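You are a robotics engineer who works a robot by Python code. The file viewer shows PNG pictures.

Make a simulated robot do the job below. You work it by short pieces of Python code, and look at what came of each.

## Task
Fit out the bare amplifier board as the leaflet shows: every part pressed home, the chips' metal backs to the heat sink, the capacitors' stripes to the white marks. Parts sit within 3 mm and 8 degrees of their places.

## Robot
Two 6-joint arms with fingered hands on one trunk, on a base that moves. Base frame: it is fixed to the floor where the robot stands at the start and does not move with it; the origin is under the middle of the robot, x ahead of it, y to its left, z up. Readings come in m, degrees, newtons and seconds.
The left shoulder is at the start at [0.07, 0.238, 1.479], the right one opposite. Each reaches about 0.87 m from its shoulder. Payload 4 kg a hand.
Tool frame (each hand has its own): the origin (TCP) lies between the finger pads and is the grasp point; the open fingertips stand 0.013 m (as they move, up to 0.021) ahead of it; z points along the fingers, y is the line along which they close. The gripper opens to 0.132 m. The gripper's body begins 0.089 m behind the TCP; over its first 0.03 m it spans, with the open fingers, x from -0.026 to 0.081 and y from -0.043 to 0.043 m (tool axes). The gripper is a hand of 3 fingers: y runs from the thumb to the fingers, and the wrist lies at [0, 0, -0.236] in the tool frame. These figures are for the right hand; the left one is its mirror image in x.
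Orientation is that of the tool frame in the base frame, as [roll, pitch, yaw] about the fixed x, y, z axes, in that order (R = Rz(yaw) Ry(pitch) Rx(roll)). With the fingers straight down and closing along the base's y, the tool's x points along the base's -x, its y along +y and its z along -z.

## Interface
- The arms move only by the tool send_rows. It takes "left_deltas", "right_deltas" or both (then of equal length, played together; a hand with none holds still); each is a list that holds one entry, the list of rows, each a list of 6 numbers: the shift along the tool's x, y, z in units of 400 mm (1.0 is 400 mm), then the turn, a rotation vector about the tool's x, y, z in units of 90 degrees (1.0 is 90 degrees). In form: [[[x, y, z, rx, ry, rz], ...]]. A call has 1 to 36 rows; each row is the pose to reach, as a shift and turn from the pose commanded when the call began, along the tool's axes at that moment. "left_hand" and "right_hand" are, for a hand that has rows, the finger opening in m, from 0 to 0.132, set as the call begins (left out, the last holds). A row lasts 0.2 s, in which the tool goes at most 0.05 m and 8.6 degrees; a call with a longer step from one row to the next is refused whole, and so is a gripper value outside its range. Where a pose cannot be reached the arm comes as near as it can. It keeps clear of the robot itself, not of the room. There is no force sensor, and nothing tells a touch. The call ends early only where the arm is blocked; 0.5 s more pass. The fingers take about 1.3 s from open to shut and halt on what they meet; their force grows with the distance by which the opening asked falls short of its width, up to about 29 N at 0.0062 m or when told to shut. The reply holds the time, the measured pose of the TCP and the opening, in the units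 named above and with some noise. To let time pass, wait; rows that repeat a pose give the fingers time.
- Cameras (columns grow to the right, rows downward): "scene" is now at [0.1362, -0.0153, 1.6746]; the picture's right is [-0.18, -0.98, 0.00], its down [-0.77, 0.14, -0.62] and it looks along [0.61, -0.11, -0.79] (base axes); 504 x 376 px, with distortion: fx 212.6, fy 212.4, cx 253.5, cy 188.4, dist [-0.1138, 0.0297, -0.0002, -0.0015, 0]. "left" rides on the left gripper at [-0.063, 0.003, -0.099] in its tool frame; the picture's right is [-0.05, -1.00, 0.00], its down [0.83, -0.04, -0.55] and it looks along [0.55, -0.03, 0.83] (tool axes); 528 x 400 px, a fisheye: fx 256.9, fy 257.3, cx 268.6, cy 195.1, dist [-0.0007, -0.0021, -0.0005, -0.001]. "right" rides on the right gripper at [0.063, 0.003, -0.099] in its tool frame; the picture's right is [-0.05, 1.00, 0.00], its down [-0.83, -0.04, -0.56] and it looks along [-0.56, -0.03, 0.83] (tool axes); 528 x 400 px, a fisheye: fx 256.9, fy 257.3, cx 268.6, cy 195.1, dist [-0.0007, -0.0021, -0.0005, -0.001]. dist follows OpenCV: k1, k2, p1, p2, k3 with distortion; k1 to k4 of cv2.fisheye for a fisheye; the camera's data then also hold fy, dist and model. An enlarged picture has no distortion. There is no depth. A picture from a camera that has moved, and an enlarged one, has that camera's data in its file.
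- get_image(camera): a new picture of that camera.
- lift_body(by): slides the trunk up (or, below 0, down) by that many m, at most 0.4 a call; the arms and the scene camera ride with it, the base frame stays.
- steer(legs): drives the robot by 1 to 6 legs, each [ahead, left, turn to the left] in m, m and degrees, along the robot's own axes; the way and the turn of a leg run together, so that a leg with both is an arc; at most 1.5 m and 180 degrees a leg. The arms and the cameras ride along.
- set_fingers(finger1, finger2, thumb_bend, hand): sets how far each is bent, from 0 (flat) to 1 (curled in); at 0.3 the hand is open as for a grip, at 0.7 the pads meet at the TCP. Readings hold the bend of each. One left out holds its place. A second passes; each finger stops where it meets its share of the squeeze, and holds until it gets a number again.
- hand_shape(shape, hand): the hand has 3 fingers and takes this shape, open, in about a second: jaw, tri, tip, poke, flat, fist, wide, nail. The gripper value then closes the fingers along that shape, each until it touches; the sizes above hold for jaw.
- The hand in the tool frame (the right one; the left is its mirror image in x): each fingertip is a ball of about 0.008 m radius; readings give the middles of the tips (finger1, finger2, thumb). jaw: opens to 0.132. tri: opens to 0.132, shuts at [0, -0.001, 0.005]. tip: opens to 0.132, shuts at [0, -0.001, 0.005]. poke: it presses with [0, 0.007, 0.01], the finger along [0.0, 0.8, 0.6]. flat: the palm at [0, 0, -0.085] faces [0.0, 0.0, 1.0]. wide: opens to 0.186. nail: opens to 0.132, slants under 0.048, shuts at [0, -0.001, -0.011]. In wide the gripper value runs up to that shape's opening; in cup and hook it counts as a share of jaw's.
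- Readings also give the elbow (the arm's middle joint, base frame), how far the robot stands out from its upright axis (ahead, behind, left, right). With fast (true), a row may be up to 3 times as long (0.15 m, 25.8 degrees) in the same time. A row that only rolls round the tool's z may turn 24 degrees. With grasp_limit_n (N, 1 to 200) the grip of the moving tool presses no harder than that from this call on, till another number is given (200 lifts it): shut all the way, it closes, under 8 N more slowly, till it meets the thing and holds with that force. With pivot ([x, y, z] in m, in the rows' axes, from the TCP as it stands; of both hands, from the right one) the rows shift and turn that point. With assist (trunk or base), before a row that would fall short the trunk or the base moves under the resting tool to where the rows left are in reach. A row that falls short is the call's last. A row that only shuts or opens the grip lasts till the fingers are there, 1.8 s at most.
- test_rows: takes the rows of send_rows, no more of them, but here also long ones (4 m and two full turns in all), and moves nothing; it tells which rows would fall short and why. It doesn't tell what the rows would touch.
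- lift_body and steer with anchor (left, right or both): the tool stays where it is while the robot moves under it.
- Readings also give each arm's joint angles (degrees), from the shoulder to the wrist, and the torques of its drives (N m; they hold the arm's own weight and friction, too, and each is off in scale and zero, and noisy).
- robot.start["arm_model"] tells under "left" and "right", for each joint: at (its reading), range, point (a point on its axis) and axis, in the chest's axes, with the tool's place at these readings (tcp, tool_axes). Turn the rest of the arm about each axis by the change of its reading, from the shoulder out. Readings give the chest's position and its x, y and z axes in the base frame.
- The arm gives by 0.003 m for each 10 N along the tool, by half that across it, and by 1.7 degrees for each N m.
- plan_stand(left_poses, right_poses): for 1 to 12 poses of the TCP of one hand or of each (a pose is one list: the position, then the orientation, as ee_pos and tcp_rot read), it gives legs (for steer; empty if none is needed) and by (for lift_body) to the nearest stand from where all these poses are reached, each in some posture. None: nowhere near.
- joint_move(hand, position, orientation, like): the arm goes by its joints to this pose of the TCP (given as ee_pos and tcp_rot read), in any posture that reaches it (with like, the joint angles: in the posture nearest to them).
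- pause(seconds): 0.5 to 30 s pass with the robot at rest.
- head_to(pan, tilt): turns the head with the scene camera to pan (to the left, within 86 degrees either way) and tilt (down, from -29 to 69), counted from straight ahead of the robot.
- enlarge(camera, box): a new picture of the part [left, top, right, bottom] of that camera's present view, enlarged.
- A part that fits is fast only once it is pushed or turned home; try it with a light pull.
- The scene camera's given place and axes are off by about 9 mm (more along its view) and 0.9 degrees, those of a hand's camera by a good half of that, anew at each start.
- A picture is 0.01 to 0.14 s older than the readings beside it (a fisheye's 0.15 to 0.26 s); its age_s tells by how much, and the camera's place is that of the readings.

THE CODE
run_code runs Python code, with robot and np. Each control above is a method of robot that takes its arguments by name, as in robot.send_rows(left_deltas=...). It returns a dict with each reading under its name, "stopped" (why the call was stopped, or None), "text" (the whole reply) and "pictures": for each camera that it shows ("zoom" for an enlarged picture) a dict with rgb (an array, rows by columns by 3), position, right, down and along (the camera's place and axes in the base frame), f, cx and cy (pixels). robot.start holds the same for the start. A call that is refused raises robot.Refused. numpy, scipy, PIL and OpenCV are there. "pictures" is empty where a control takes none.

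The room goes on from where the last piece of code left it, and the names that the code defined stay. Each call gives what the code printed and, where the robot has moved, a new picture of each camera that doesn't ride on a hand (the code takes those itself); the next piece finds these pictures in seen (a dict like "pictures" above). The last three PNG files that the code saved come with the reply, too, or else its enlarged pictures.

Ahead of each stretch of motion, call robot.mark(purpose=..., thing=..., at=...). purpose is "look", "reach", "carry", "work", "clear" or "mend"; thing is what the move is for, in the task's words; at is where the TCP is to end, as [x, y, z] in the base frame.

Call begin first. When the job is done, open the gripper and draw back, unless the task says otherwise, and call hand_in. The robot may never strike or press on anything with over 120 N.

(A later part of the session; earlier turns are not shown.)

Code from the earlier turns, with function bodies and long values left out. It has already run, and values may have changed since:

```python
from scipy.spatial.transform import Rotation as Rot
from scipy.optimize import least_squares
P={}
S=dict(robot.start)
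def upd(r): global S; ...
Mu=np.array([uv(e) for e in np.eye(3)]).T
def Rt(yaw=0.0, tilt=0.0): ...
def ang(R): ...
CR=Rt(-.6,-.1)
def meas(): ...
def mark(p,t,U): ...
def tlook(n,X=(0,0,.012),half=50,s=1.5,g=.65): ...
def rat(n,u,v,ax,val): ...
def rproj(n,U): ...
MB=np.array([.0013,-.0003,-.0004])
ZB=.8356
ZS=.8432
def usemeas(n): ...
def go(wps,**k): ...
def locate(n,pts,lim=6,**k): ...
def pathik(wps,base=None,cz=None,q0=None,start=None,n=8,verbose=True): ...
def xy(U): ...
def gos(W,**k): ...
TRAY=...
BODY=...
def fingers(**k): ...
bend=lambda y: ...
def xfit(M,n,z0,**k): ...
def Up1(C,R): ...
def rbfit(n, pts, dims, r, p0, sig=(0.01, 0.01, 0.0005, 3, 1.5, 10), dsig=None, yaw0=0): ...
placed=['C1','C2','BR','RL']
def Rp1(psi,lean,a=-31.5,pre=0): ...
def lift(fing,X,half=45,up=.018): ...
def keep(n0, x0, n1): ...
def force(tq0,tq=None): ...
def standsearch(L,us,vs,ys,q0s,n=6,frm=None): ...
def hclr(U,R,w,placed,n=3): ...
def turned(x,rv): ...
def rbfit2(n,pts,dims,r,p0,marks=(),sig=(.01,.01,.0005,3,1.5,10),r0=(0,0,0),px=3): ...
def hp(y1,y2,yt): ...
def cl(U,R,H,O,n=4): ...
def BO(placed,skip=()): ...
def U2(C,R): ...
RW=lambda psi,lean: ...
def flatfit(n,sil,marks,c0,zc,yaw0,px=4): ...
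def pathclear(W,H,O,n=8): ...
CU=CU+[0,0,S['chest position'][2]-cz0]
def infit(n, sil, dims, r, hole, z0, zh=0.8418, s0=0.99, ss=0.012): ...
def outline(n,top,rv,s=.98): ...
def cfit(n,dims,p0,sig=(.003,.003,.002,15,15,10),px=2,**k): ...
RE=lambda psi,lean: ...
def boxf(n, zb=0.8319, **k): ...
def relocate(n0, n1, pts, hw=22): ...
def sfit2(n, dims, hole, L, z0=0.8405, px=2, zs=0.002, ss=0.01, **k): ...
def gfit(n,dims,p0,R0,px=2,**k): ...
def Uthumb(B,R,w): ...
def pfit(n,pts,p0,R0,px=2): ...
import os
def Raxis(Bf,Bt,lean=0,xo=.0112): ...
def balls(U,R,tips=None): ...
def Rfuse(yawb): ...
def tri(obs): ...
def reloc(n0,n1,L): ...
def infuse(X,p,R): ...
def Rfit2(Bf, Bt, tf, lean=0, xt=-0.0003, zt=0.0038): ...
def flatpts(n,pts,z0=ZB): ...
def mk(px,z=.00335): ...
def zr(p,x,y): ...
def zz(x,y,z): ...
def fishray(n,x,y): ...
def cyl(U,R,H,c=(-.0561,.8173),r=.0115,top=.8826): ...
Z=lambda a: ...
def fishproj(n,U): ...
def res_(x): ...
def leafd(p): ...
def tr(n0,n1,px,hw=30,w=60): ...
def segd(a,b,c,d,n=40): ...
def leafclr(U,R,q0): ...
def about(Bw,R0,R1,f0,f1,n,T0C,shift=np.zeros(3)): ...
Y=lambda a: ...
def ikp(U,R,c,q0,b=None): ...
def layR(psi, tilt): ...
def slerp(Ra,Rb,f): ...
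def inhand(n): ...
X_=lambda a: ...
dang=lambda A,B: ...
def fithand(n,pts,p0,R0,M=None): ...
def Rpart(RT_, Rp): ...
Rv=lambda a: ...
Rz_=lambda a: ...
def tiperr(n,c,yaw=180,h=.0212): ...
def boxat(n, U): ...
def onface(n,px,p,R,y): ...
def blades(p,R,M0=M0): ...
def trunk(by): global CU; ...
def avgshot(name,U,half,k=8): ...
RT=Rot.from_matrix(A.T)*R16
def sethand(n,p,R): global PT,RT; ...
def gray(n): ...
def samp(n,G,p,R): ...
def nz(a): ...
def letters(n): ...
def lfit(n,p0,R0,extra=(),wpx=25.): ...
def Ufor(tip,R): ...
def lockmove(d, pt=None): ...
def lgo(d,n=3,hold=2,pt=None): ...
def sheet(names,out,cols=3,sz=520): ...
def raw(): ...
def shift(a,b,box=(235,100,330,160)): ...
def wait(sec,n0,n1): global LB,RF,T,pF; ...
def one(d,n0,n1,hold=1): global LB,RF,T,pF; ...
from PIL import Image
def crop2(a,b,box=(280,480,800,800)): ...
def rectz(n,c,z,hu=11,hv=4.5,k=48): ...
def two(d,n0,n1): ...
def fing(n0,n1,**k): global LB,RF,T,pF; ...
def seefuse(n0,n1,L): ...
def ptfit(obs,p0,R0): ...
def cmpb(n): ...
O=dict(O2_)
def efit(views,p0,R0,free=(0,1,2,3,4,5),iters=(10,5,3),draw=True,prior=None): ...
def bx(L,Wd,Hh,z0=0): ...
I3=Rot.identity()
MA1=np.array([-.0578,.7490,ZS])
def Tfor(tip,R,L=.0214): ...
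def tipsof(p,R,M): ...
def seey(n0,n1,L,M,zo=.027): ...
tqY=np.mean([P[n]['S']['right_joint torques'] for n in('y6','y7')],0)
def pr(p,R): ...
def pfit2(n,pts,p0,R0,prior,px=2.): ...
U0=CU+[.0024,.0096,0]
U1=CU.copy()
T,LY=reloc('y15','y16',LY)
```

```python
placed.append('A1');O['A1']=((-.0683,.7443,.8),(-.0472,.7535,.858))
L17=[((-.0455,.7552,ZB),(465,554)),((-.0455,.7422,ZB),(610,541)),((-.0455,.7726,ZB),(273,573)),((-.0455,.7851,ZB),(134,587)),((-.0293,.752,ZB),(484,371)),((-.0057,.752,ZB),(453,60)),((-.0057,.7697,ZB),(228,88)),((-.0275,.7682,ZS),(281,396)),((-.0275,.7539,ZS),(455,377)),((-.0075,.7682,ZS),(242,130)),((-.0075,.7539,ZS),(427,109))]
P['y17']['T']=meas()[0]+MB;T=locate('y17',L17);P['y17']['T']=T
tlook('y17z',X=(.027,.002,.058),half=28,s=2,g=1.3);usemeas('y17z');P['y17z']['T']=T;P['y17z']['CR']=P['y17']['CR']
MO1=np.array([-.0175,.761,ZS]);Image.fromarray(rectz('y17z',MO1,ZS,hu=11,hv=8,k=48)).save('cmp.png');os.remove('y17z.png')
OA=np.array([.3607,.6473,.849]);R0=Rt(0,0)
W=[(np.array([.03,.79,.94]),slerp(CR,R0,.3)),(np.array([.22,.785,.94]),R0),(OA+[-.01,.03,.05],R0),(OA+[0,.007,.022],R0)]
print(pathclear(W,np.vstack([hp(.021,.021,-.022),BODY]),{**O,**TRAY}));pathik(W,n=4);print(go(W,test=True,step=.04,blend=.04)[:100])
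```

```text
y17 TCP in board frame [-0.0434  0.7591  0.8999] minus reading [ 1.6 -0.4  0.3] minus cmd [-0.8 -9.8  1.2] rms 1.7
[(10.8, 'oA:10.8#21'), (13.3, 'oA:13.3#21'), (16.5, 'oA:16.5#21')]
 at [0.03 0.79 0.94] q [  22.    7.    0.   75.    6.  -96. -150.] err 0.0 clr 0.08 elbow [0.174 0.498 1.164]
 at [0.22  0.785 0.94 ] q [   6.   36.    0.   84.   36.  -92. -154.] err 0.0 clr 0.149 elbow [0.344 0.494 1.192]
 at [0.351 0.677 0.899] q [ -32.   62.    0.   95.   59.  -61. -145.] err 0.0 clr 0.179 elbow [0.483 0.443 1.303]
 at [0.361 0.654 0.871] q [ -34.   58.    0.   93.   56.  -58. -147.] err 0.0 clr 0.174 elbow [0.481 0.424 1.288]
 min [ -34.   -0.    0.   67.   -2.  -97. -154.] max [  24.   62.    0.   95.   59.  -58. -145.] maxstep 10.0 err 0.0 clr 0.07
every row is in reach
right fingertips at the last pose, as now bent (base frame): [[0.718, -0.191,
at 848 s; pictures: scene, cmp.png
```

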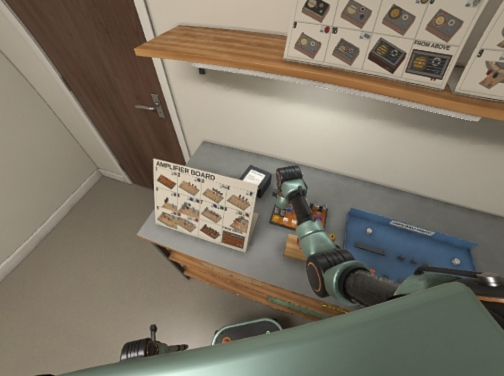

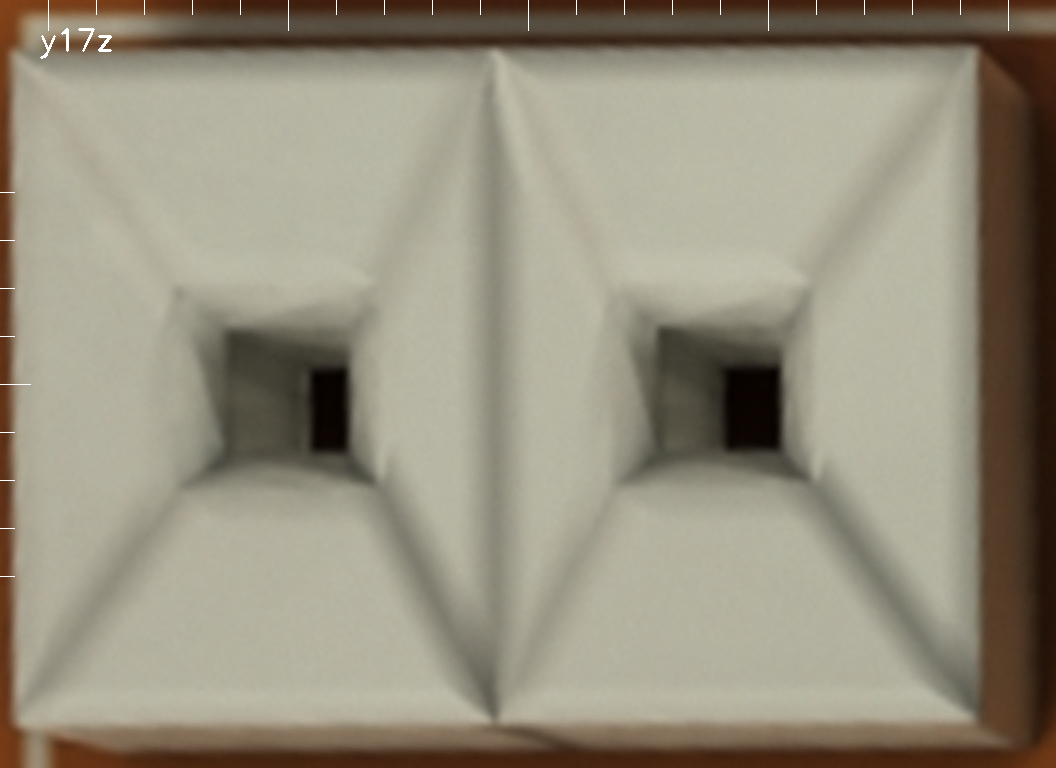

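```python
mark('reach','orange output part',OA)
gos(W,step=.04,blend=.04,hold=3,grip=.026,limit=200)
tlook('a1',X=(0,0,.028),half=50,s=2);usemeas('a1');P['a1']['T']=meas()[0]+MB;print(P['a1']['T'])
r=robot.enlarge(camera='scene',box=[262,190,337,240]);Image.fromarray(r['pictures']['zoom']['rgb']).resize((1008,672),Image.BICUBIC).save('sc.png')
```

```text
cmd [0.3607 0.6543 0.871 ] meas-cmd mm [ 0.  -7.5 -0.9] ang [-0.21  0.09  0.18] w 0.0259 q [-36.4, 59.1, 0.0, 94.7, 56.3, -55.9, -145.0] t 852.7
[0.362  0.6465 0.8697]
at 853 s; pictures: scene, a1.png, sc.png
```

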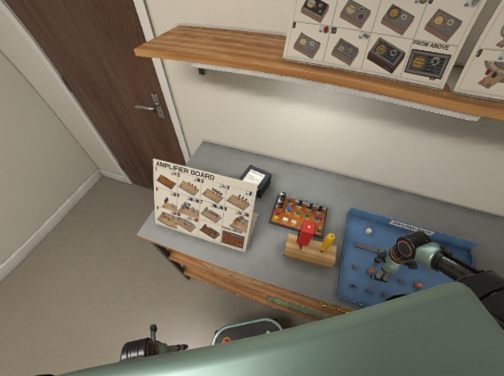

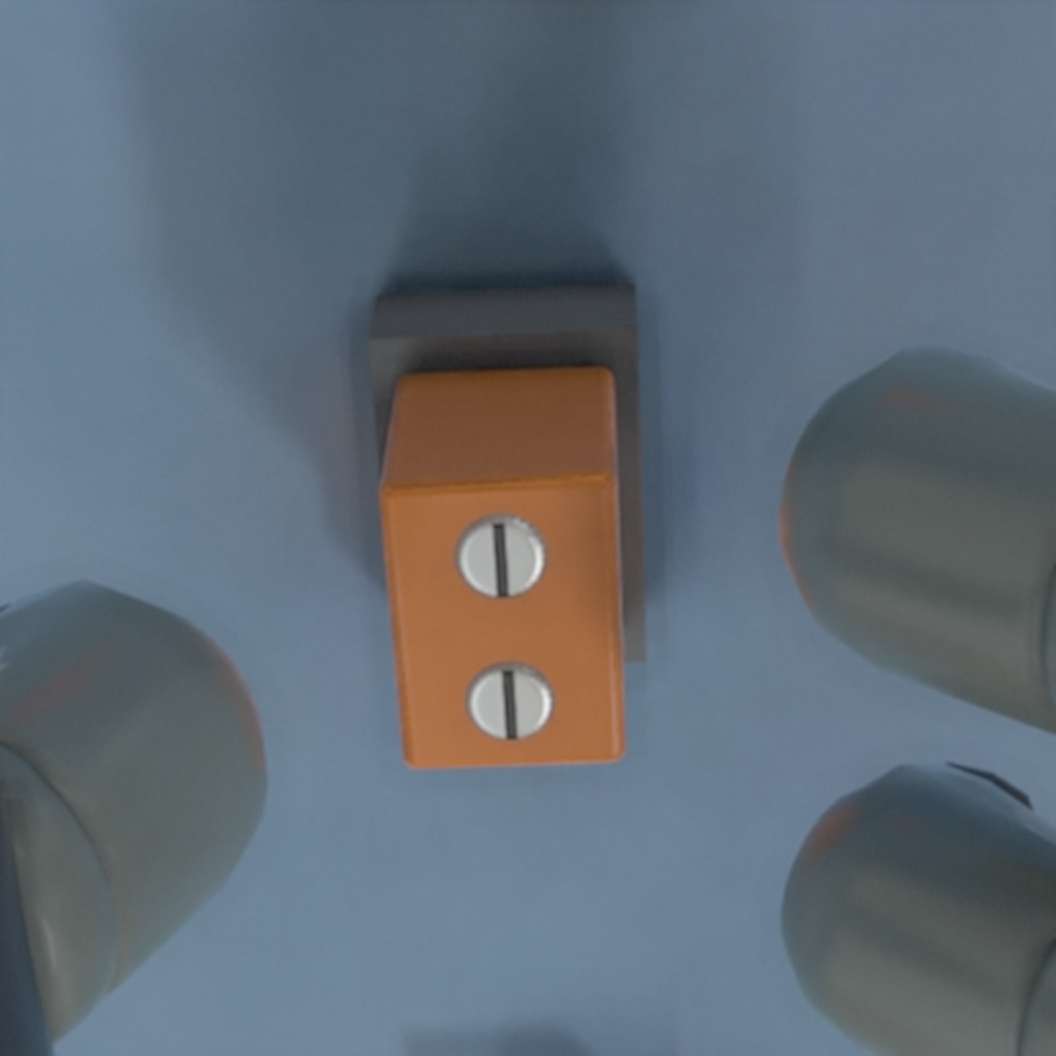

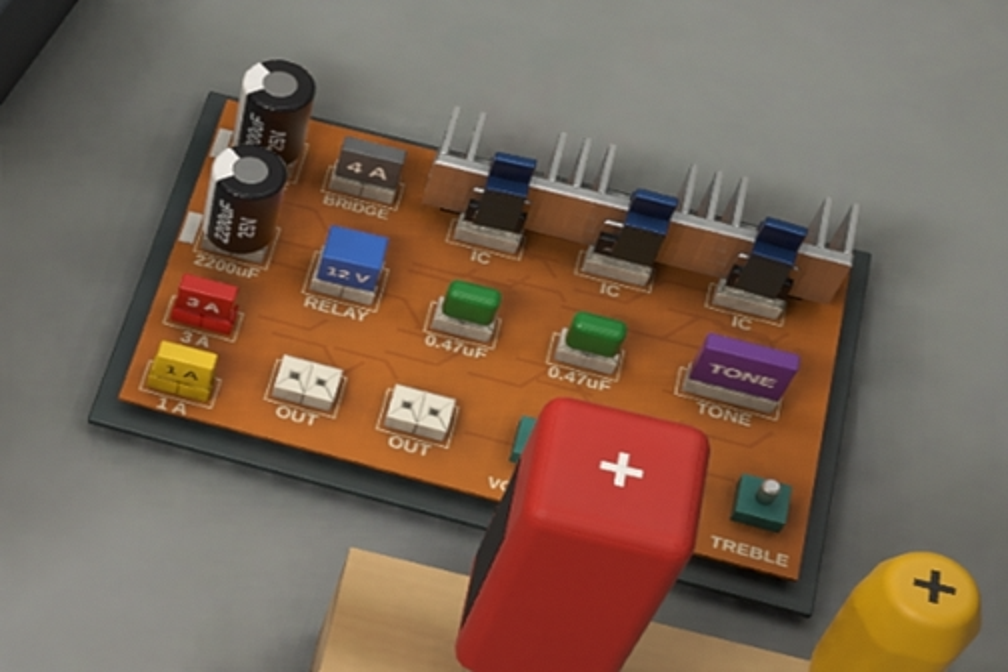

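```python
ims=[]
for box in ([160,195,256,258],[365,255,455,315]):
    r=robot.enlarge(camera='scene',box=box);ims.append(np.asarray(Image.fromarray(r['pictures']['zoom']['rgb']).resize((1008,672),Image.BICUBIC)))
Image.fromarray(np.vstack(ims)).save('sc.png')
def boxfit(n,pts,p0,d0,R0=I3,zfix=None):
    I=np.array([b for a,b in pts],float);Sg=np.array([a for a,b in pts],float);T=P[n]['T']
    def res(x):
        R=Rot.from_rotvec([0,0,x[3]])*R0;X=Sg*x[4:7]*[.5,.5,-1];return np.r_[(rproj(n,x[:3]-T+R.apply(X))-I).ravel(),(x[2]-x[6]-zfix)/.0001]
    s=least_squares(res,np.r_[p0,0,d0],x_scale=.001);print(s.fun.round(1),s.x[:3].round(4),np.degrees(s.x[3]).round(1),(s.x[4:]*1000).round(2));return s.x
ptsO=[((1,1,0),(379,489)),((1,-1,0),(617,477)),((-1,1,0),(406,770)),((-1,-1,0),(625,761)),((1,1,1),(398,374)),((1,-1,1),(613,365))]
xo=boxfit('a1',ptsO,OA,[.018,.013,.017],zfix=.8315)
```

```text
[ 0.6 -1.2 -1.   1.2 -0.5 -0.3  1.6  0.3 -0.2 -0.  -0.5  0.  -0. ] [0.3604 0.6479 0.8485] -0.5 [17.73 12.97 17.05]
at 853 s; pictures: sc.png
```

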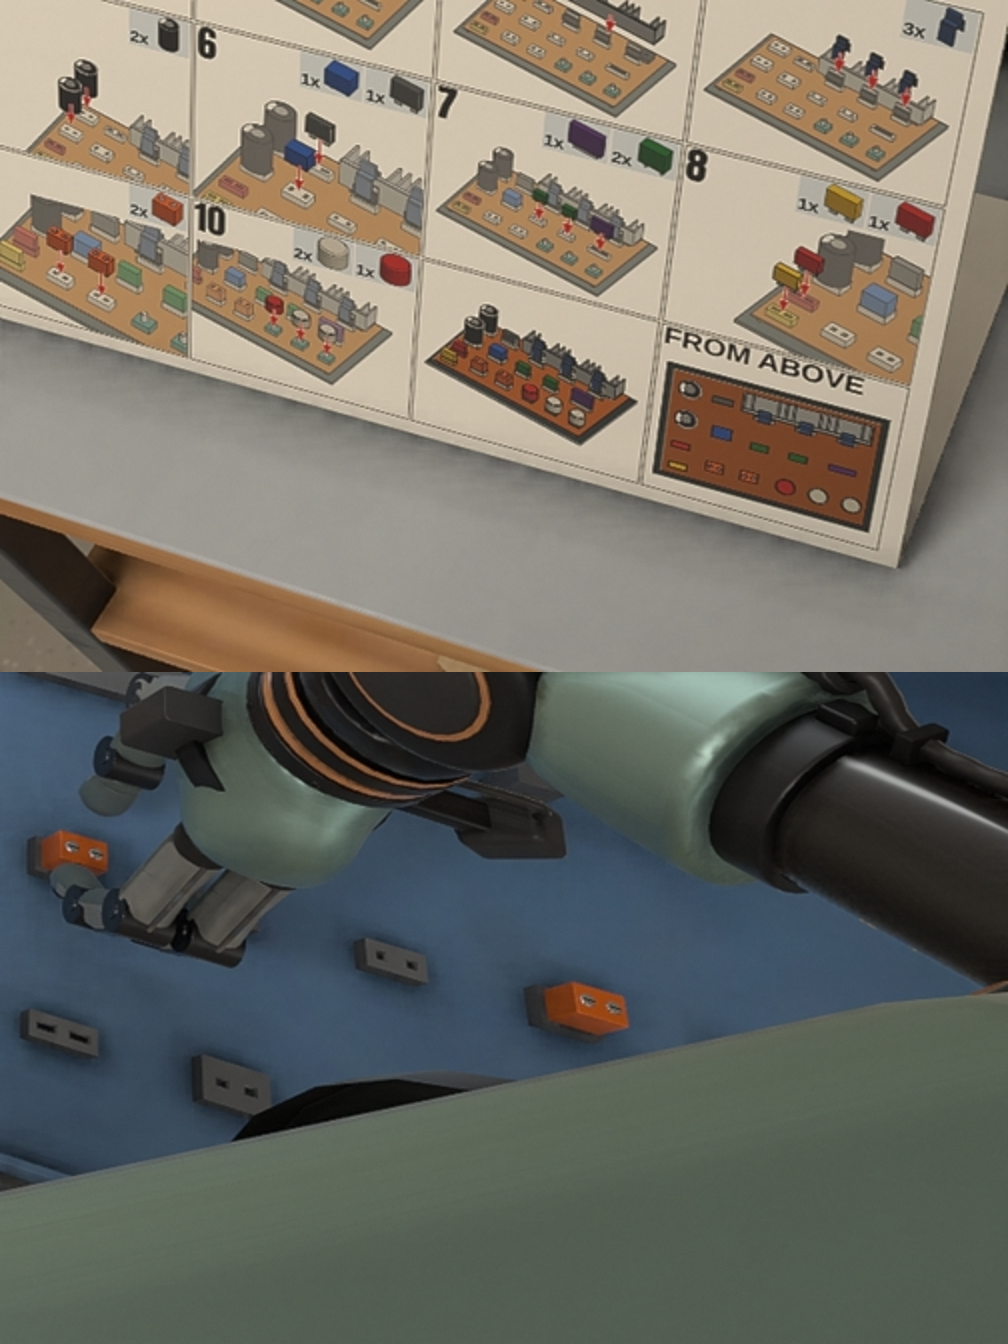

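```python
OD=np.array([.01775,.013,.01705]);ocs=lambda pts:[(tuple(np.array(a)*OD*[.5,.5,-1]),b) for a,b in pts]
pO=xo[:3];d=pO+[0,0,-.001]-P['a1']['T'];print(d)
gos([(CU+d*[1,1,.5],Rz_(-.3)@CR),(CU+d,Rz_(-.3)@CR)],n=5,blend=.005,hold=3)
tlook('a2',X=(0,0,.012),half=50,s=2);usemeas('a2');P['a2']['T']=meas()[0]+MB
print(P['a2']['T'],rproj('a2',pO+np.array([a for a,b in ocs(ptsO)])-P['a2']['T']).round(0).tolist())
```

```text
[-0.0017  0.0014 -0.0221]
cmd [0.359  0.6557 0.8489] meas-cmd mm [-2.2 -7.8 -1.3] ang [-0.21  0.12  0.07] w 0.0259 q [-31.6, 52.4, 0.0, 90.3, 52.3, -58.4, -149.6] t 854.4
[0.3582 0.6476 0.8471] [[364.0, 471.0], [646.0, 457.0], [399.0, 793.0], [659.0, 782.0], [387.0, 326.0], [639.0, 313.0]]
at 854 s; pictures: scene, a2.png
```

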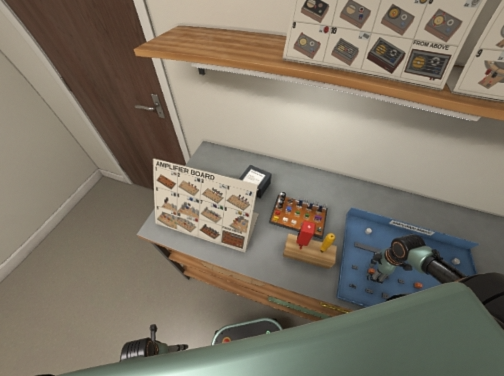

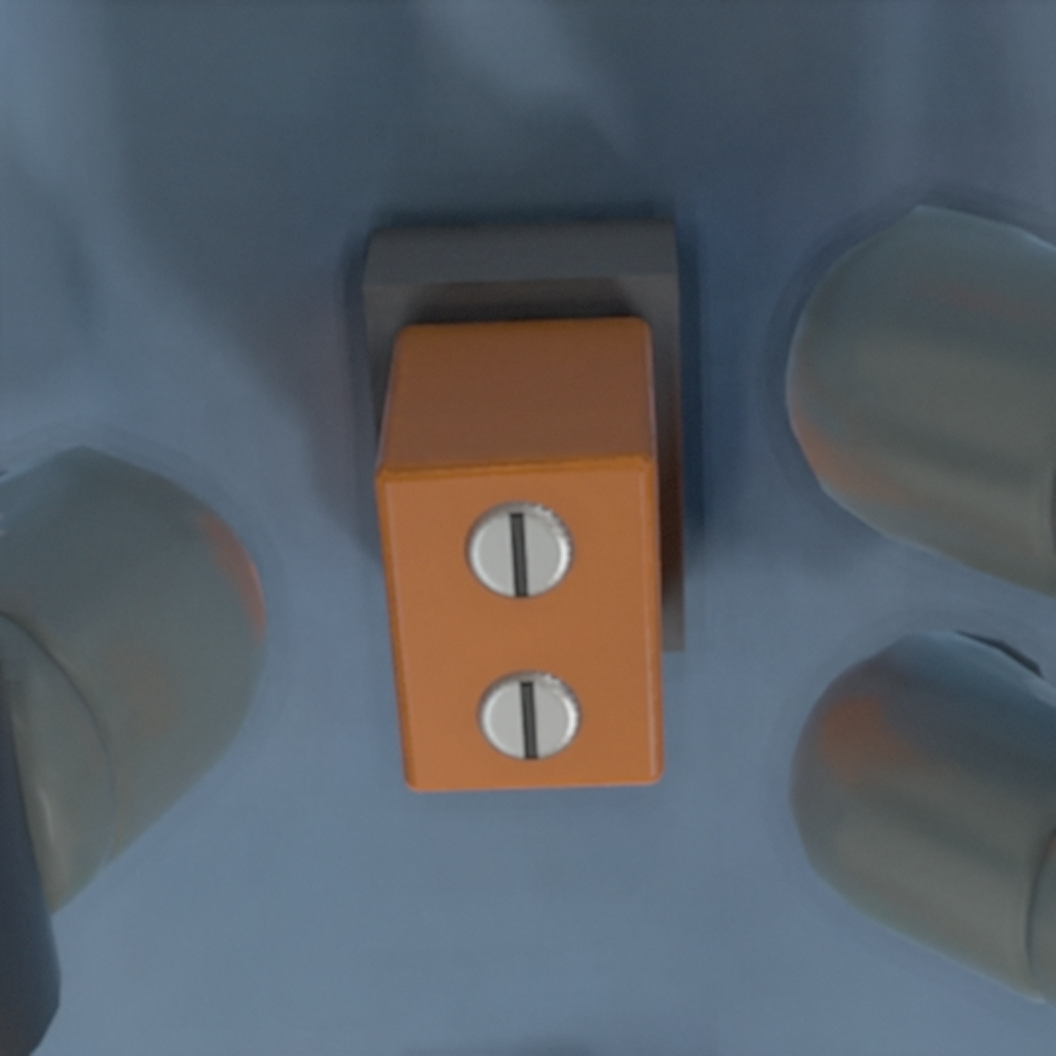

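```python
OB_=bx(*OD)
pts2=[(a,b) for (a,_),b in zip(ptsO,[(374,471),(658,457),(406,794),(664,784),(399,325),(651,315)])]
p2,R2=pfit('a2',ocs(pts2),pO,I3);print((p2-P['a2']['T'])*1000)
EO=[OB_[k] for k in('tf','tl','bn','vl','tr','vr','tn')]
p3,R3=efit([('a2',EO[:6])],p2,R2,free=(0,1,2,5),iters=(4,3),draw=False);print((p3-P['a2']['T'])*1000)
gos([CU+[.0022,0,.0003]],n=1,hold=2)
tlook('a3',X=(0,0,.012),half=50,s=2);usemeas('a3');P['a3']['T']=meas()[0]+MB
p3,R3=efit([('a3',EO[:6])],p3,R3,free=(0,1,2,5),iters=(25,10,4,3));print((p3-P['a3']['T'])*1000);os.remove('a3.png')
```

```text
a2 rms px 1.1 top [0.3604 0.6475 0.8487]
 width [ 1.   -0.01 -0.  ] thick [ 0.01  1.   -0.01] up [0.   0.01 1.  ]
[ 2.2406 -0.131   1.5993]
edge res [ 0.3  0.  -0.5  0.9  0.3 -0.6] p [0.3603 0.6475 0.8484] rot [-0.3  0.2 -0.7]
[ 2.1083 -0.0686  1.3038]
cmd [0.3612 0.6557 0.8492] meas-cmd mm [-2.  -8.3 -0.4] ang [-0.23  0.08  0.18] w 0.0259 q [-32.2, 53.0, 0.0, 90.6, 52.8, -57.9, -149.3] t 855.1
edge res [ 0.3  0.3 -0.5  1.   0.2 -0.6] p [0.3608 0.6481 0.8485] rot [-0.3  0.2 -0.7]
[0.3412 1.0153 0.0946]
at 855 s; pictures: scene, cmp.png
```

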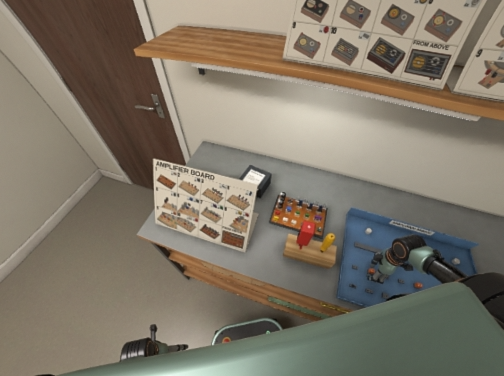

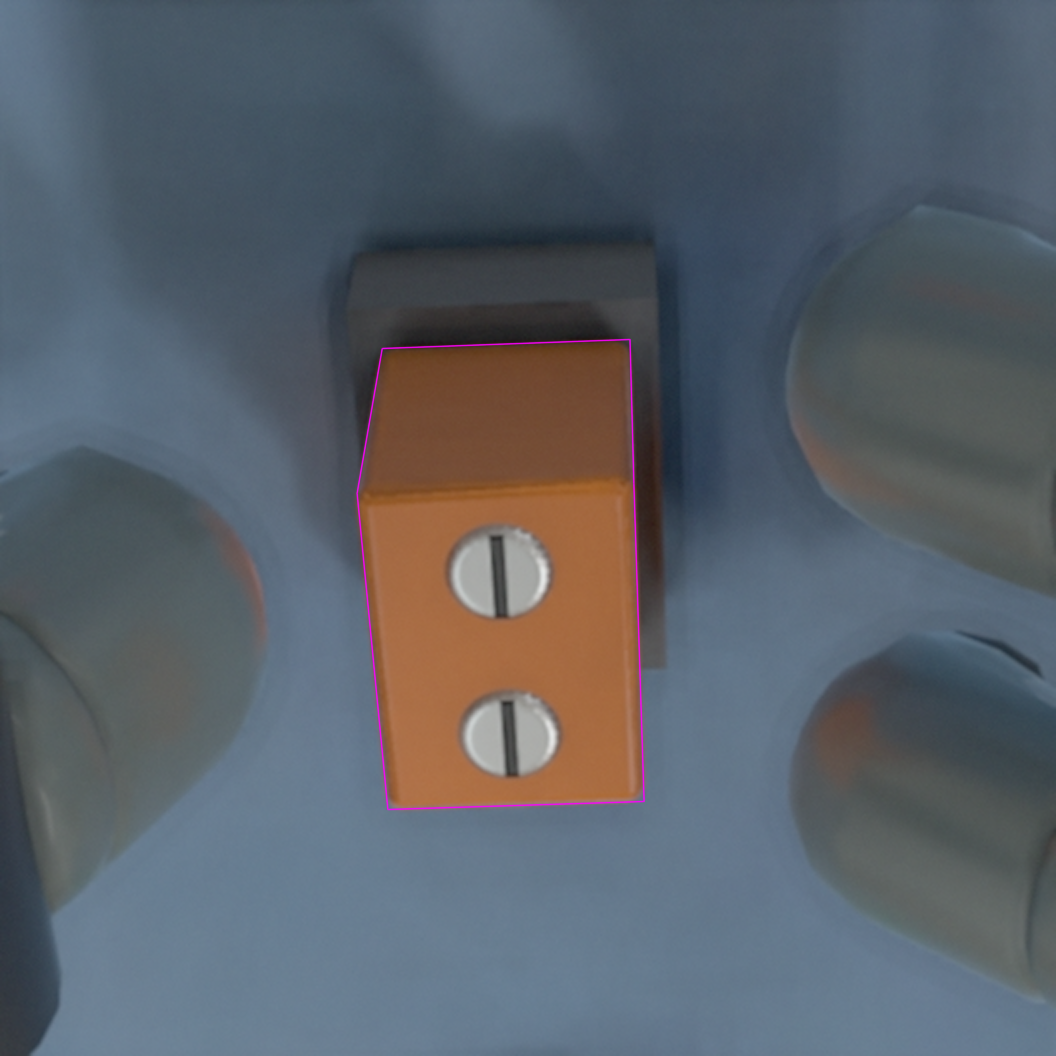

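```python
fingers(finger1=.678,finger2=.681,thumb_bend=.669);upd(robot.pause(seconds=.5));print(S['right_fingertips'],S['right_bend'])
tlook('a4',X=(0,0,.012),half=50,s=2);usemeas('a4');P['a4']['T']=meas()[0]+MB
```

```text
tips [[0.0117, 0.0133, 0.0046], [-0.0117, 0.0107, 0.005], [0.0003, -0.0165, 0.0044]] [0.67, 0.68, 0.65] w 0.0165 t 856.4
[[0.0117, 0.0133, 0.0046], [-0.0119, 0.0103, 0.0054], [0.0003, -0.0165, 0.0044]] [0.67, 0.69, 0.66]
at 857 s; pictures: scene, a4.png
```

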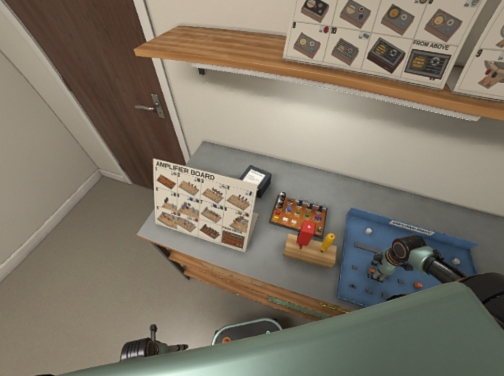

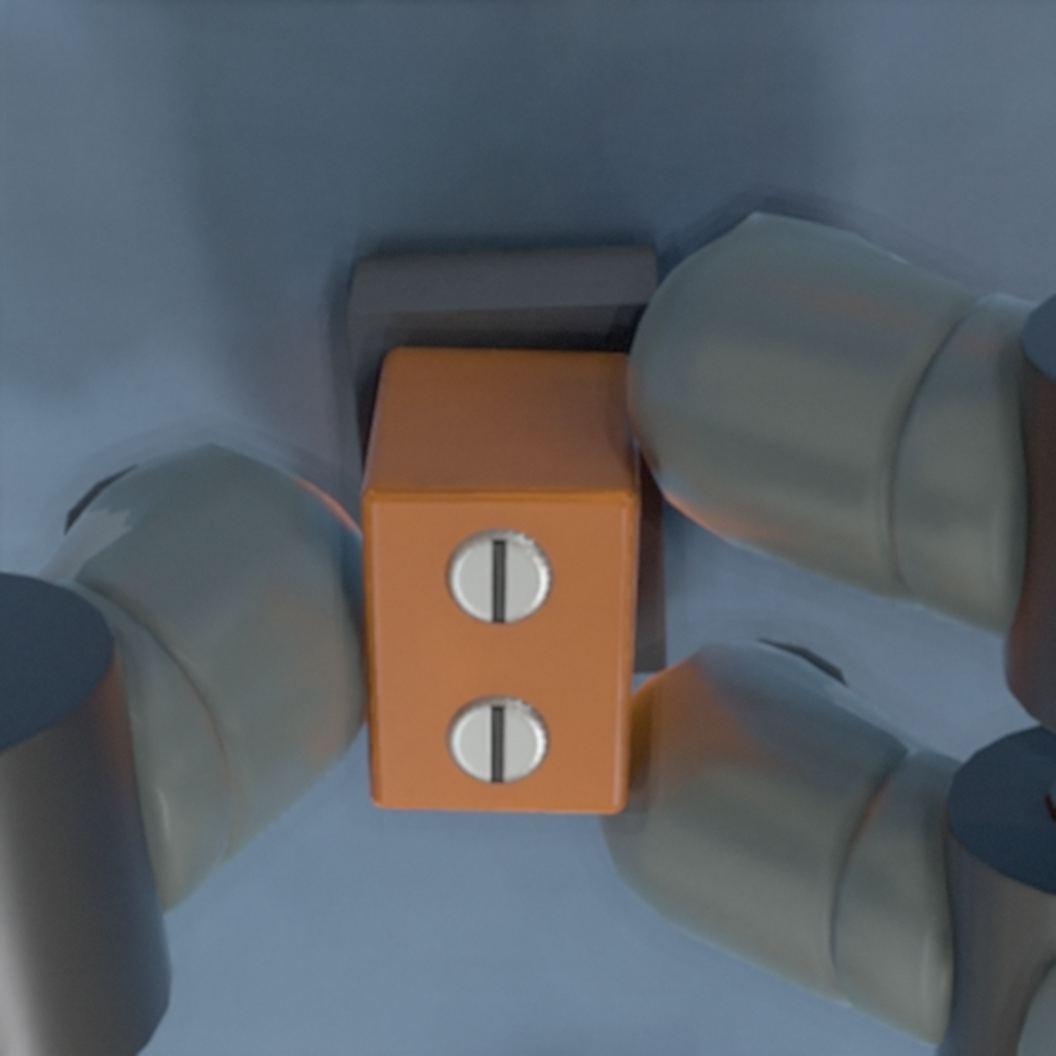

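```python
fingers(finger1=.685,thumb_bend=.673)
tlook('a5',X=(0,0,.012),half=50,s=1);usemeas('a5');P['a5']['T']=meas()[0]+MB
mark('carry','orange output part',MO1+[0,0,.017])
gos([CU+[0,0,.010],CU+[0,.002,.025]],n=5,hold=1,blend=.003)
print(S['right_fingertips'],S['right_bend'])
tlook('a6',X=(0,0,.012),half=50,s=2);usemeas('a6');P['a6']['T']=meas()[0]+MB
```

```text
tips [[0.012, 0.0123, 0.0059], [-0.0127, 0.0125, 0.0056], [-0.0001, -0.0138, 0.0035]] [0.67, 0.67, 0.67] w 0.0132 t 857.8
cmd [0.3612 0.6577 0.8742] meas-cmd mm [-1.9 -8.6 -1.5] ang [-0.22  0.12  0.19] w 0.0144 q [-36.3, 59.7, 0.0, 95.0, 56.8, -56.1, -144.7] t 859.5
[[0.0122, 0.0106, 0.006], [-0.0127, 0.0125, 0.0056], [0.0004, -0.0159, 0.0053]] [0.68, 0.67, 0.67]
at 859 s; pictures: scene, a5.png, a6.png
```

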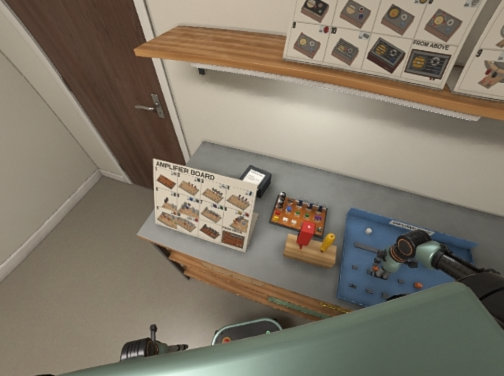

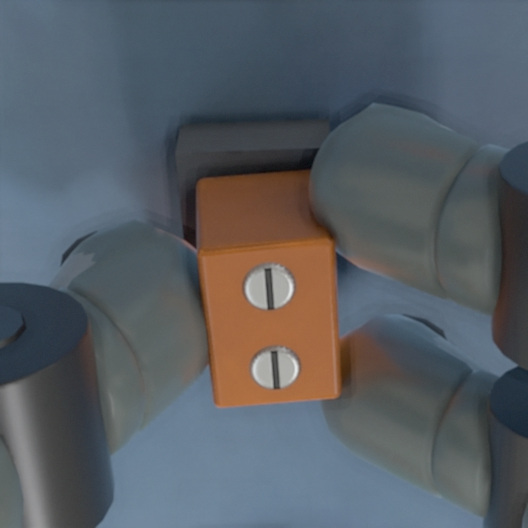

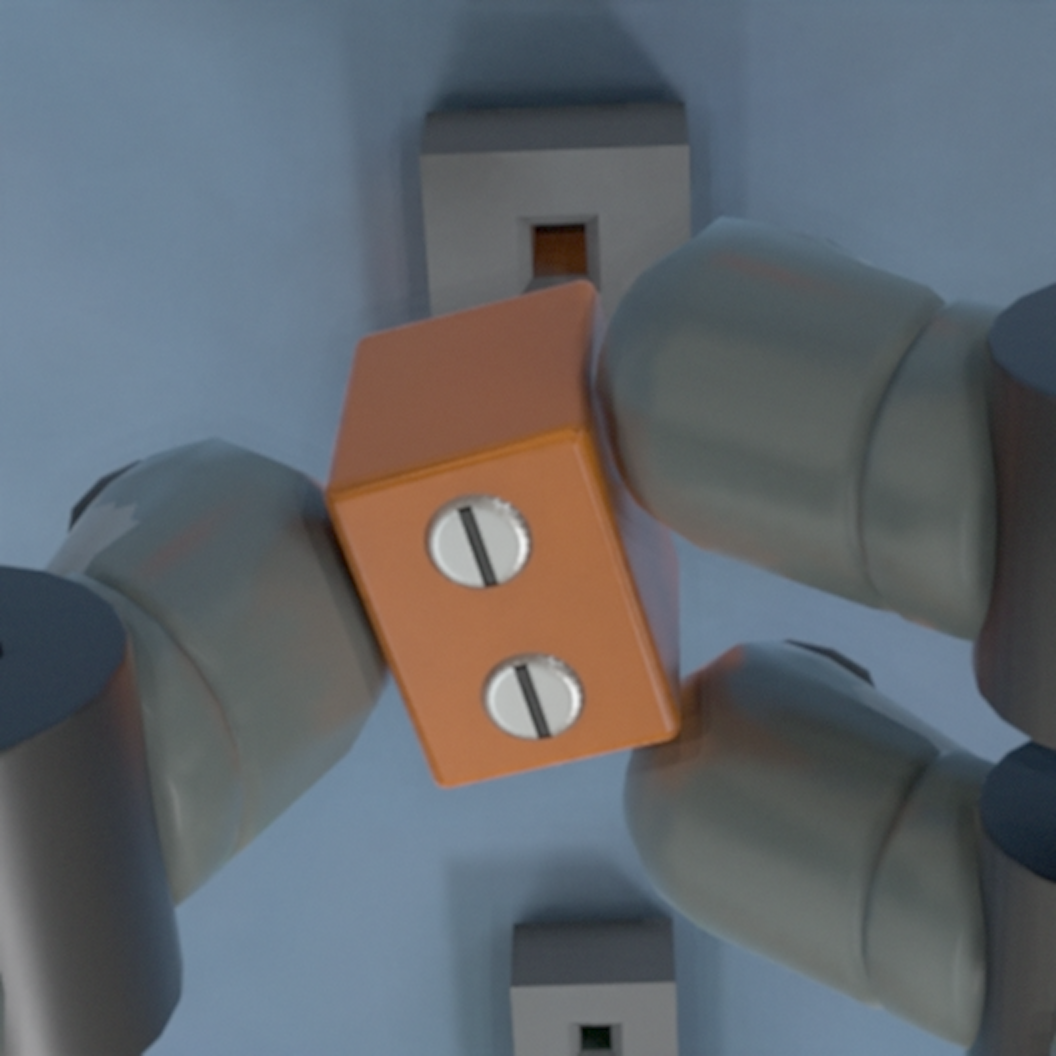

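```python
fingers(finger1=.697,thumb_bend=.685);upd(robot.pause(seconds=.5));print(S['right_fingertips'],S['right_bend'])
tlook('a7',X=(0,0,.012),half=50,s=2);usemeas('a7');P['a7']['T']=meas()[0]+MB
```

```text
tips [[0.0122, 0.0104, 0.0054], [-0.0115, 0.0125, 0.0053], [0.0003, -0.013, 0.0039]] [0.69, 0.68, 0.67] w 0.0114 t 860.6
[[0.0122, 0.0104, 0.0054], [-0.0115, 0.0125, 0.0053], [0.0003, -0.013, 0.0039]] [0.69, 0.68, 0.67]
at 861 s; pictures: scene, a7.png
```

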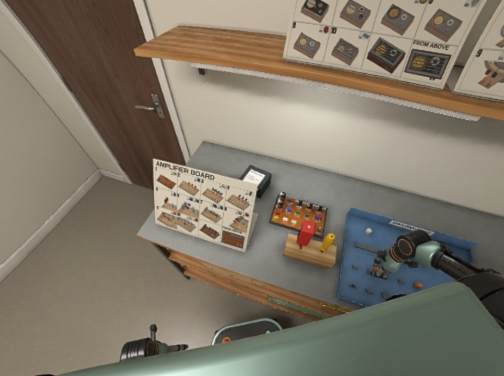

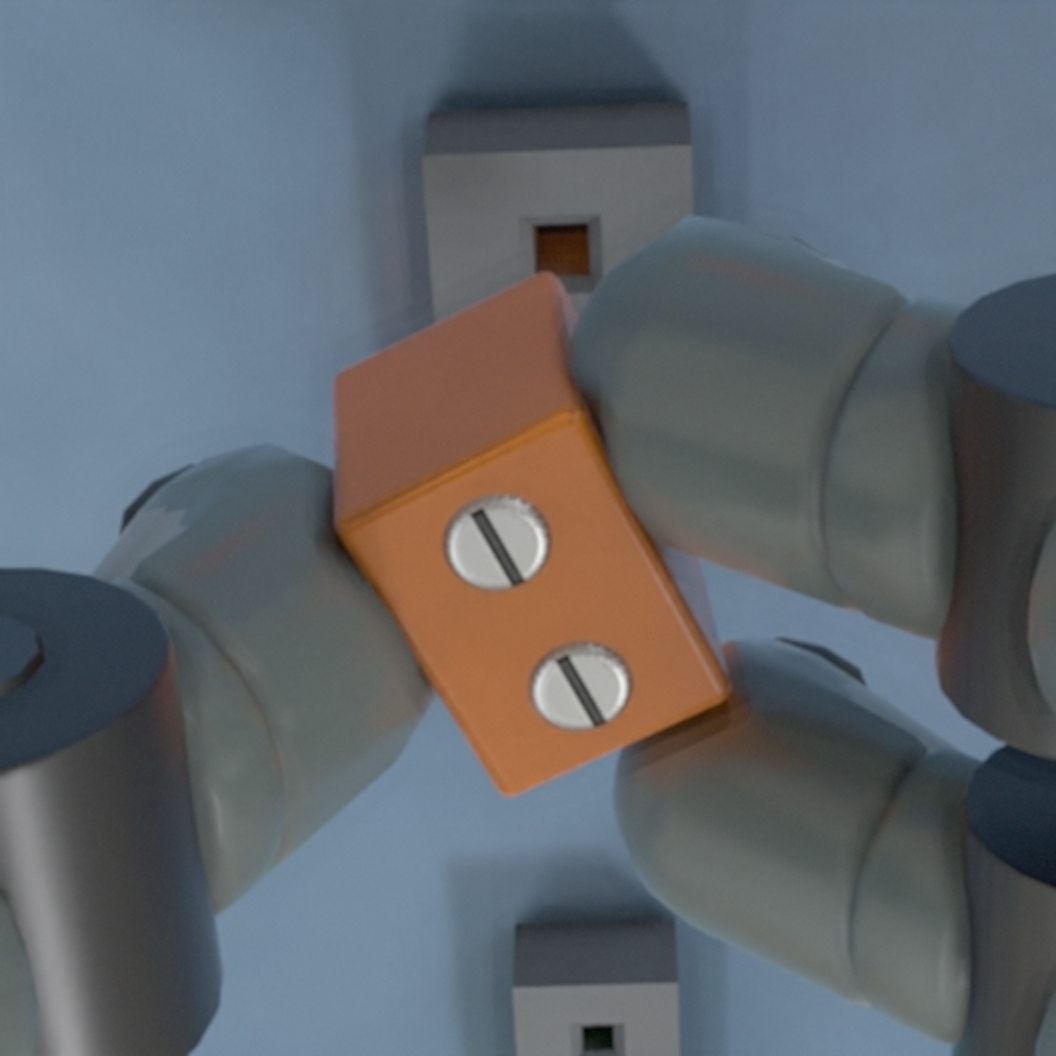

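```python
pts7=[((1,1,0),(334,533)),((1,-1,0),(578,406)),((-1,1,0),(506,800)),((-1,-1,0),(735,697)),((1,1,1),(334,374)),((1,-1,1),(552,268))]
p7,R7=pfit('a7',ocs(pts7),P['a7']['T'],Rot.from_euler('z',25,degrees=True));print((p7-P['a7']['T'])*1000,R7.as_euler('ZYX',degrees=True))
print(infuse(balls(P['a7']['T'],P['a7']['CR']),p7,R7))
# screw heads in the part frame, from the upright views
for n,pp,RR,px in(('a2',p2,R2,[(519,551),(529,716)]),('a1',pO,I3,[(502,557),(511,703)])):
    print([((P[n]['T']+rat(n,*q,'z',pp[2]+.0006-P[n]['T'][2])-pp)*1000).round(2) for q in px])
pts6=[((1,1,0),(326,497)),((1,-1,0),(583,427)),((-1,1,0),(439,790)),((-1,-1,0),(684,738)),((1,1,1),(359,338)),((1,-1,1),(593,278))]
p6,R6=pfit('a6',ocs(pts6),P['a6']['T'],Rot.from_euler('z',15,degrees=True));print((p6-P['a6']['T'])*1000,R6.as_euler('ZYX',degrees=True))
```

```text
a7 rms px 1.9 top [0.3626 0.6482 0.8715]
 width [0.92 0.4  0.05] thick [-0.4   0.91  0.06] up [-0.02 -0.08  1.  ]
[ 1.9461 -0.7616 -0.6755] [23.3824 -2.8509  3.6148]
[[  5.3 -13.2  -4.2]
 [-17.2  -5.6  -3.4]
 [  3.8  13.   -4.2]]
[array([4.72, 0.01, 0.6 ]), array([-4.29,  0.11,  0.6 ])]
[array([ 4.73, -0.05,  0.6 ]), array([-4.41,  0.06,  0.6 ])]
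a6 rms px 1.8 top [0.3621 0.6496 0.8711]
 width [0.97 0.23 0.03] thick [-0.23  0.97 -0.04] up [-0.04  0.03  1.  ]
[ 1.4805  0.8159 -1.2452] [13.3848 -1.6104 -2.1999]
at 861 s; pictures: none, as the robot has not moved
```

```python
sethand('a7',p7,R7);Rg=Mu.T@(RT.inv()).as_matrix();print(ang(Rg))
LO=.01705+.0066
Tg=Tfor(MO1+[0,0,.009],Rg,LO);print(Tg)
Hh=np.vstack([hp(.0104,.0125,-.013),BODY,[[0.002,0,.018,.009]]])
print(cl(Tfor(MO1+[0,0,-.0066],Rg,LO),Rg,Hh[:-1],O,6))
OFo=np.array([-.001,-.0098,.0018])
W=[(np.array([.345,.69,.90]),slerp(CR,Rg,.15)),(np.array([.22,.79,.925]),slerp(CR,Rg,.7)),(np.array([.03,.785,.915]),Rg),(Tg+[0,0,.012]-OFo,Rg),(Tg-OFo,Rg)]
OFF=OFo.copy();print(pathclear(W,Hh,{**O,**{k:v for k,v in TRAY.items() if k not in('oA','hoA')}}));pathik(W,n=4);print(go(W,test=True,step=.035,blend=.03)[:100])
```

```text
[-23.6953  -3.9929   2.2287]
[-0.0189  0.7625  0.8765]
A1:3.6#43 O1:5.7#0 board:11.9#0 RL:14.5#6 A3:14.9#42 ledge:19.5#0
[(4.7, 'O1:4.7#85'), (6.2, 'O1:6.2#85'), (7.7, 'O1:7.7#85')]
 at [0.345 0.69  0.9  ] q [ -27.   60.    0.   93.   59.  -65. -144.] err 0.0 clr 0.177 elbow [0.475 0.445 1.288]
 at [0.22  0.79  0.925] q [   9.   35.    0.   77.   37.  -91. -141.] err 0.0 clr 0.147 elbow [0.334 0.503 1.191]
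 at [0.03  0.785 0.915] q [  24.    9.    0.   67.   13.  -94. -130.] err 0.0 clr 0.076 elbow [0.178 0.513 1.171]
 at [-0.018  0.772  0.887] q [  27.    3.    0.   58.    7.  -87. -128.] err 0.0 clr 0.061 elbow [0.14  0.51  1.176]
 at [-0.018  0.772  0.875] q [  28.    3.    0.   55.    7.  -85. -129.] err 0.0 clr 0.054 elbow [0.138 0.512 1.178]
 min [ -32.    3.    0.   55.    7.  -95. -146.] max [  28.   60.    0.   93.   59.  -60. -128.] maxstep 10.0 err 0.0 clr 0.054
every row is in reach
right fingertips at the last pose, as now bent (base frame): [[0.72, 0.207, 0.
at 861 s; pictures: scene
```

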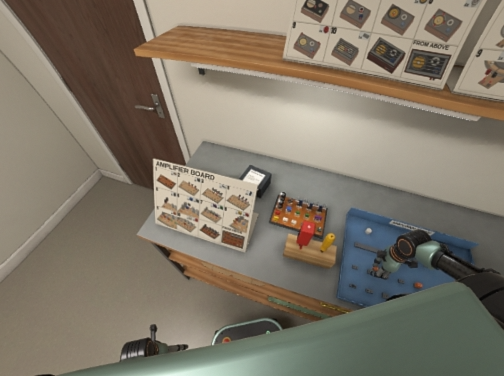

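```python
gos(W,step=.035,blend=.03,hold=3);print(S['right_fingertips'],S['right_bend'])
tlook('a8',X=(0,0,.022),half=62,s=2);usemeas('a8');P['a8']['T']=meas()[0]+MB
p,R=inhand('a8');print(rproj('a8',p+R.apply([a for a,b in ocs(pts7)])-P['a8']['T']).round(0).tolist())
LM={'O1a':(-.0293,.752,ZB),'O1b':(-.0057,.752,ZB),'O1c':(-.0057,.7697,ZB),'O1d':(-.0293,.7697,ZB),'O2a':(.0089,.752,ZB),'O2d':(.0089,.7697,ZB),'A1b':(-.0455,.7422,ZB),'A1c':(-.0455,.7552,ZB),'A3b':(-.0455,.7726,ZB),'RLb':(-.0026,.8013,ZB),'F1a':(.0147,.7985,ZB),'O2b':(.0327,.752,ZB),'O2c':(.0327,.7697,ZB)}
print({k:rproj('a8',np.array(v)-P['a8']['T'])[0].round(0).tolist() for k,v in LM.items()})
```

```text
cmd [-0.0179  0.7723  0.8747] meas-cmd mm [-4.1 -8.   2.7] ang [-23.65  -3.88   2.49] w 0.0114 q [25.7, 2.9, 0.0, 59.4, 7.0, -86.5, -128.2] t 865.6
[[0.0122, 0.0104, 0.0054], [-0.0115, 0.0125, 0.0053], [0.0003, -0.013, 0.0039]] [0.69, 0.68, 0.67]
[[375.0, 607.0], [568.0, 513.0], [510.0, 820.0], [691.0, 737.0], [375.0, 487.0], [548.0, 400.0]]
{'O1a': [678.0, 456.0], 'O1b': [546.0, 195.0], 'O1c': [337.0, 304.0], 'O1d': [482.0, 552.0], 'O2a': [452.0, 9.0], 'O2d': [234.0, 129.0], 'A1b': [865.0, 563.0], 'A1c': [723.0, 629.0], 'A3b': [540.0, 715.0], 'RLb': [-38.0, 455.0], 'F1a': [-149.0, 244.0], 'O2b': [275.0, -341.0], 'O2c': [40.0, -200.0]}
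at 866 s; pictures: scene, a8.png
```

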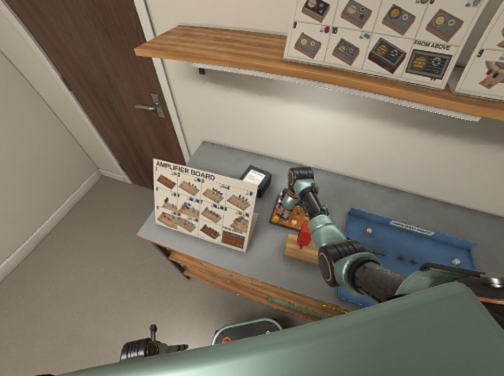

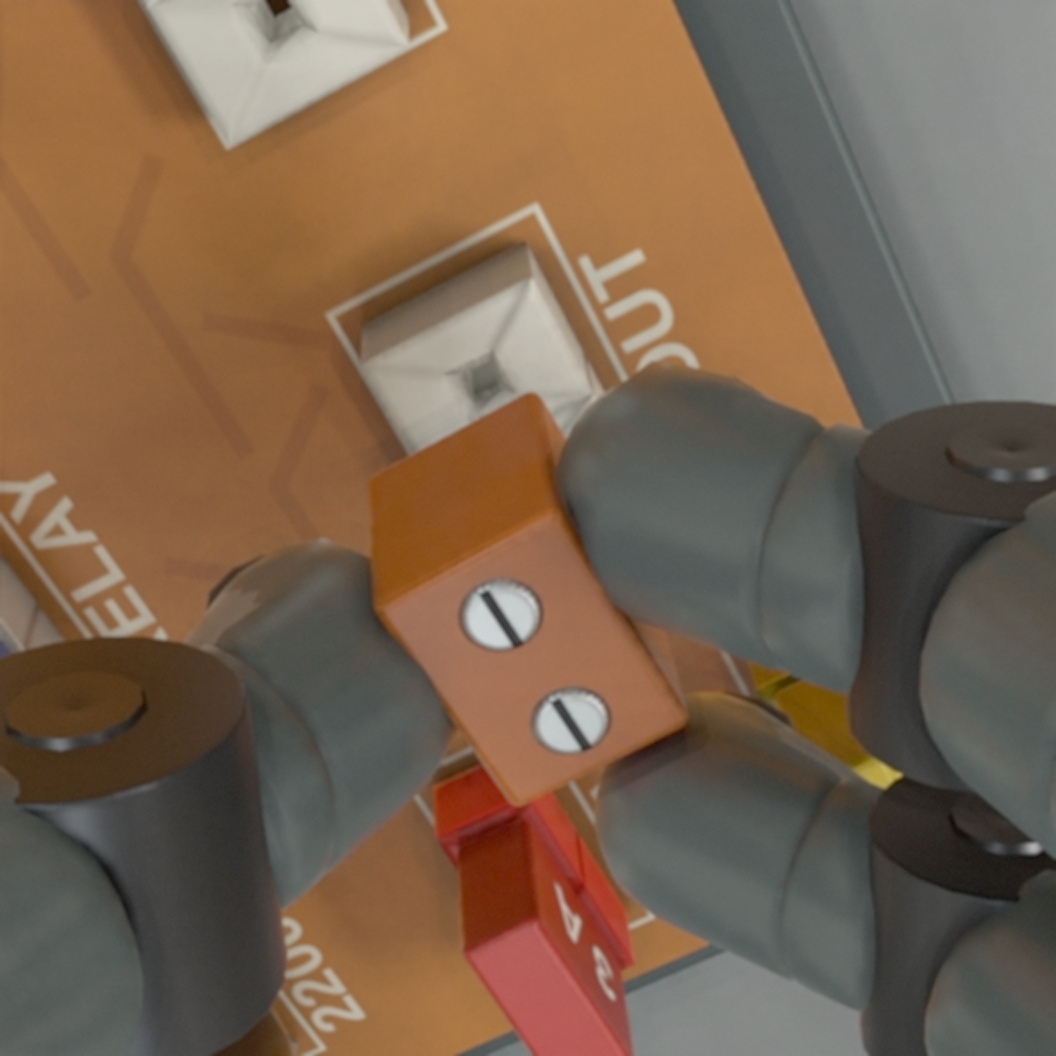

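```python
LA=[(LM['O1b'],(537,205)),(LM['O1c'],(327,316)),(LM['O2a'],(445,28)),((-.0075,.7539,ZS),(533,275)),((-.0075,.7682,ZS),(361,365)),((.0105,.7681,ZS),(229,150)),((.0105,.7539,ZS),(409,44)),((-.0703,.7726,ZB),(652,918))]
T=locate('a8',LA);P['a8']['T']=T;print((rproj('a8',np.array([a for a,b in LA])-T)-np.array([b for a,b in LA])).round(1).tolist())
pts8=[((1,1,0),(375,613)),((1,-1,0),(558,508)),((-1,1,0),(517,809)),((-1,-1,0),(691,721)),((1,1,1),(369,481)),((1,-1,1),(534,391))]
p,R=inhand('a8');p8,R8=pfit('a8',ocs(pts8),p,R)
def pins(p,R,M):
    E=(p+R.apply([[.00455,0,-LO],[-.00455,0,-LO]])-M)*1000;print('near',E[0].round(2),'far',E[1].round(2),'mid',E.mean(0).round(2),'rot',np.degrees(R.as_rotvec()).round(1));return E.mean(0)/1000
pins(p,R,MO1);pins(p8,R8,MO1);print(infuse(balls(T,P['a8']['CR']),p8,R8))
tlook('a8z',X=(0.002,0,.014),half=34,s=2,g=.6);usemeas('a8z');P['a8z']['T']=T;P['a8z']['CR']=P['a8']['CR']
Image.fromarray(rectz('a8z',MO1+[.004,0,0],ZS,hu=8,hv=8,k=60)).save('cmp.png')
```

```text
a8 TCP in board frame [-0.0198  0.7629  0.8782] minus reading [ 1.  -1.2  1.2] minus cmd [-1.8 -9.4  3.5] rms 2.1
[[-0.1, 3.5], [3.3, 0.4], [-1.3, -1.7], [-1.5, 1.2], [-2.5, 0.3], [0.3, -5.3], [1.6, 1.4], [0.3, 1.1]]
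a8 rms px 1.3 top [-0.0189  0.7616  0.8757]
 width [1.   0.05 0.04] thick [-0.05  1.    0.  ] up [-0.04 -0.    1.  ]
near [ 3.63  0.44 10.66] far [-5.47  0.44 10.7 ] mid [-0.92  0.44 10.68] rot [0.2 0.2 0. ]
near [4.1  0.86 9.07] far [-4.98  0.44  8.71] mid [-0.44  0.65  8.89] rot [ 0.1 -2.3  2.6]
[[  5.1 -13.7  -2.7]
 [-17.   -5.   -0.9]
 [  4.8  12.6  -2.6]]
at 866 s; pictures: a8z.png, cmp.png
```

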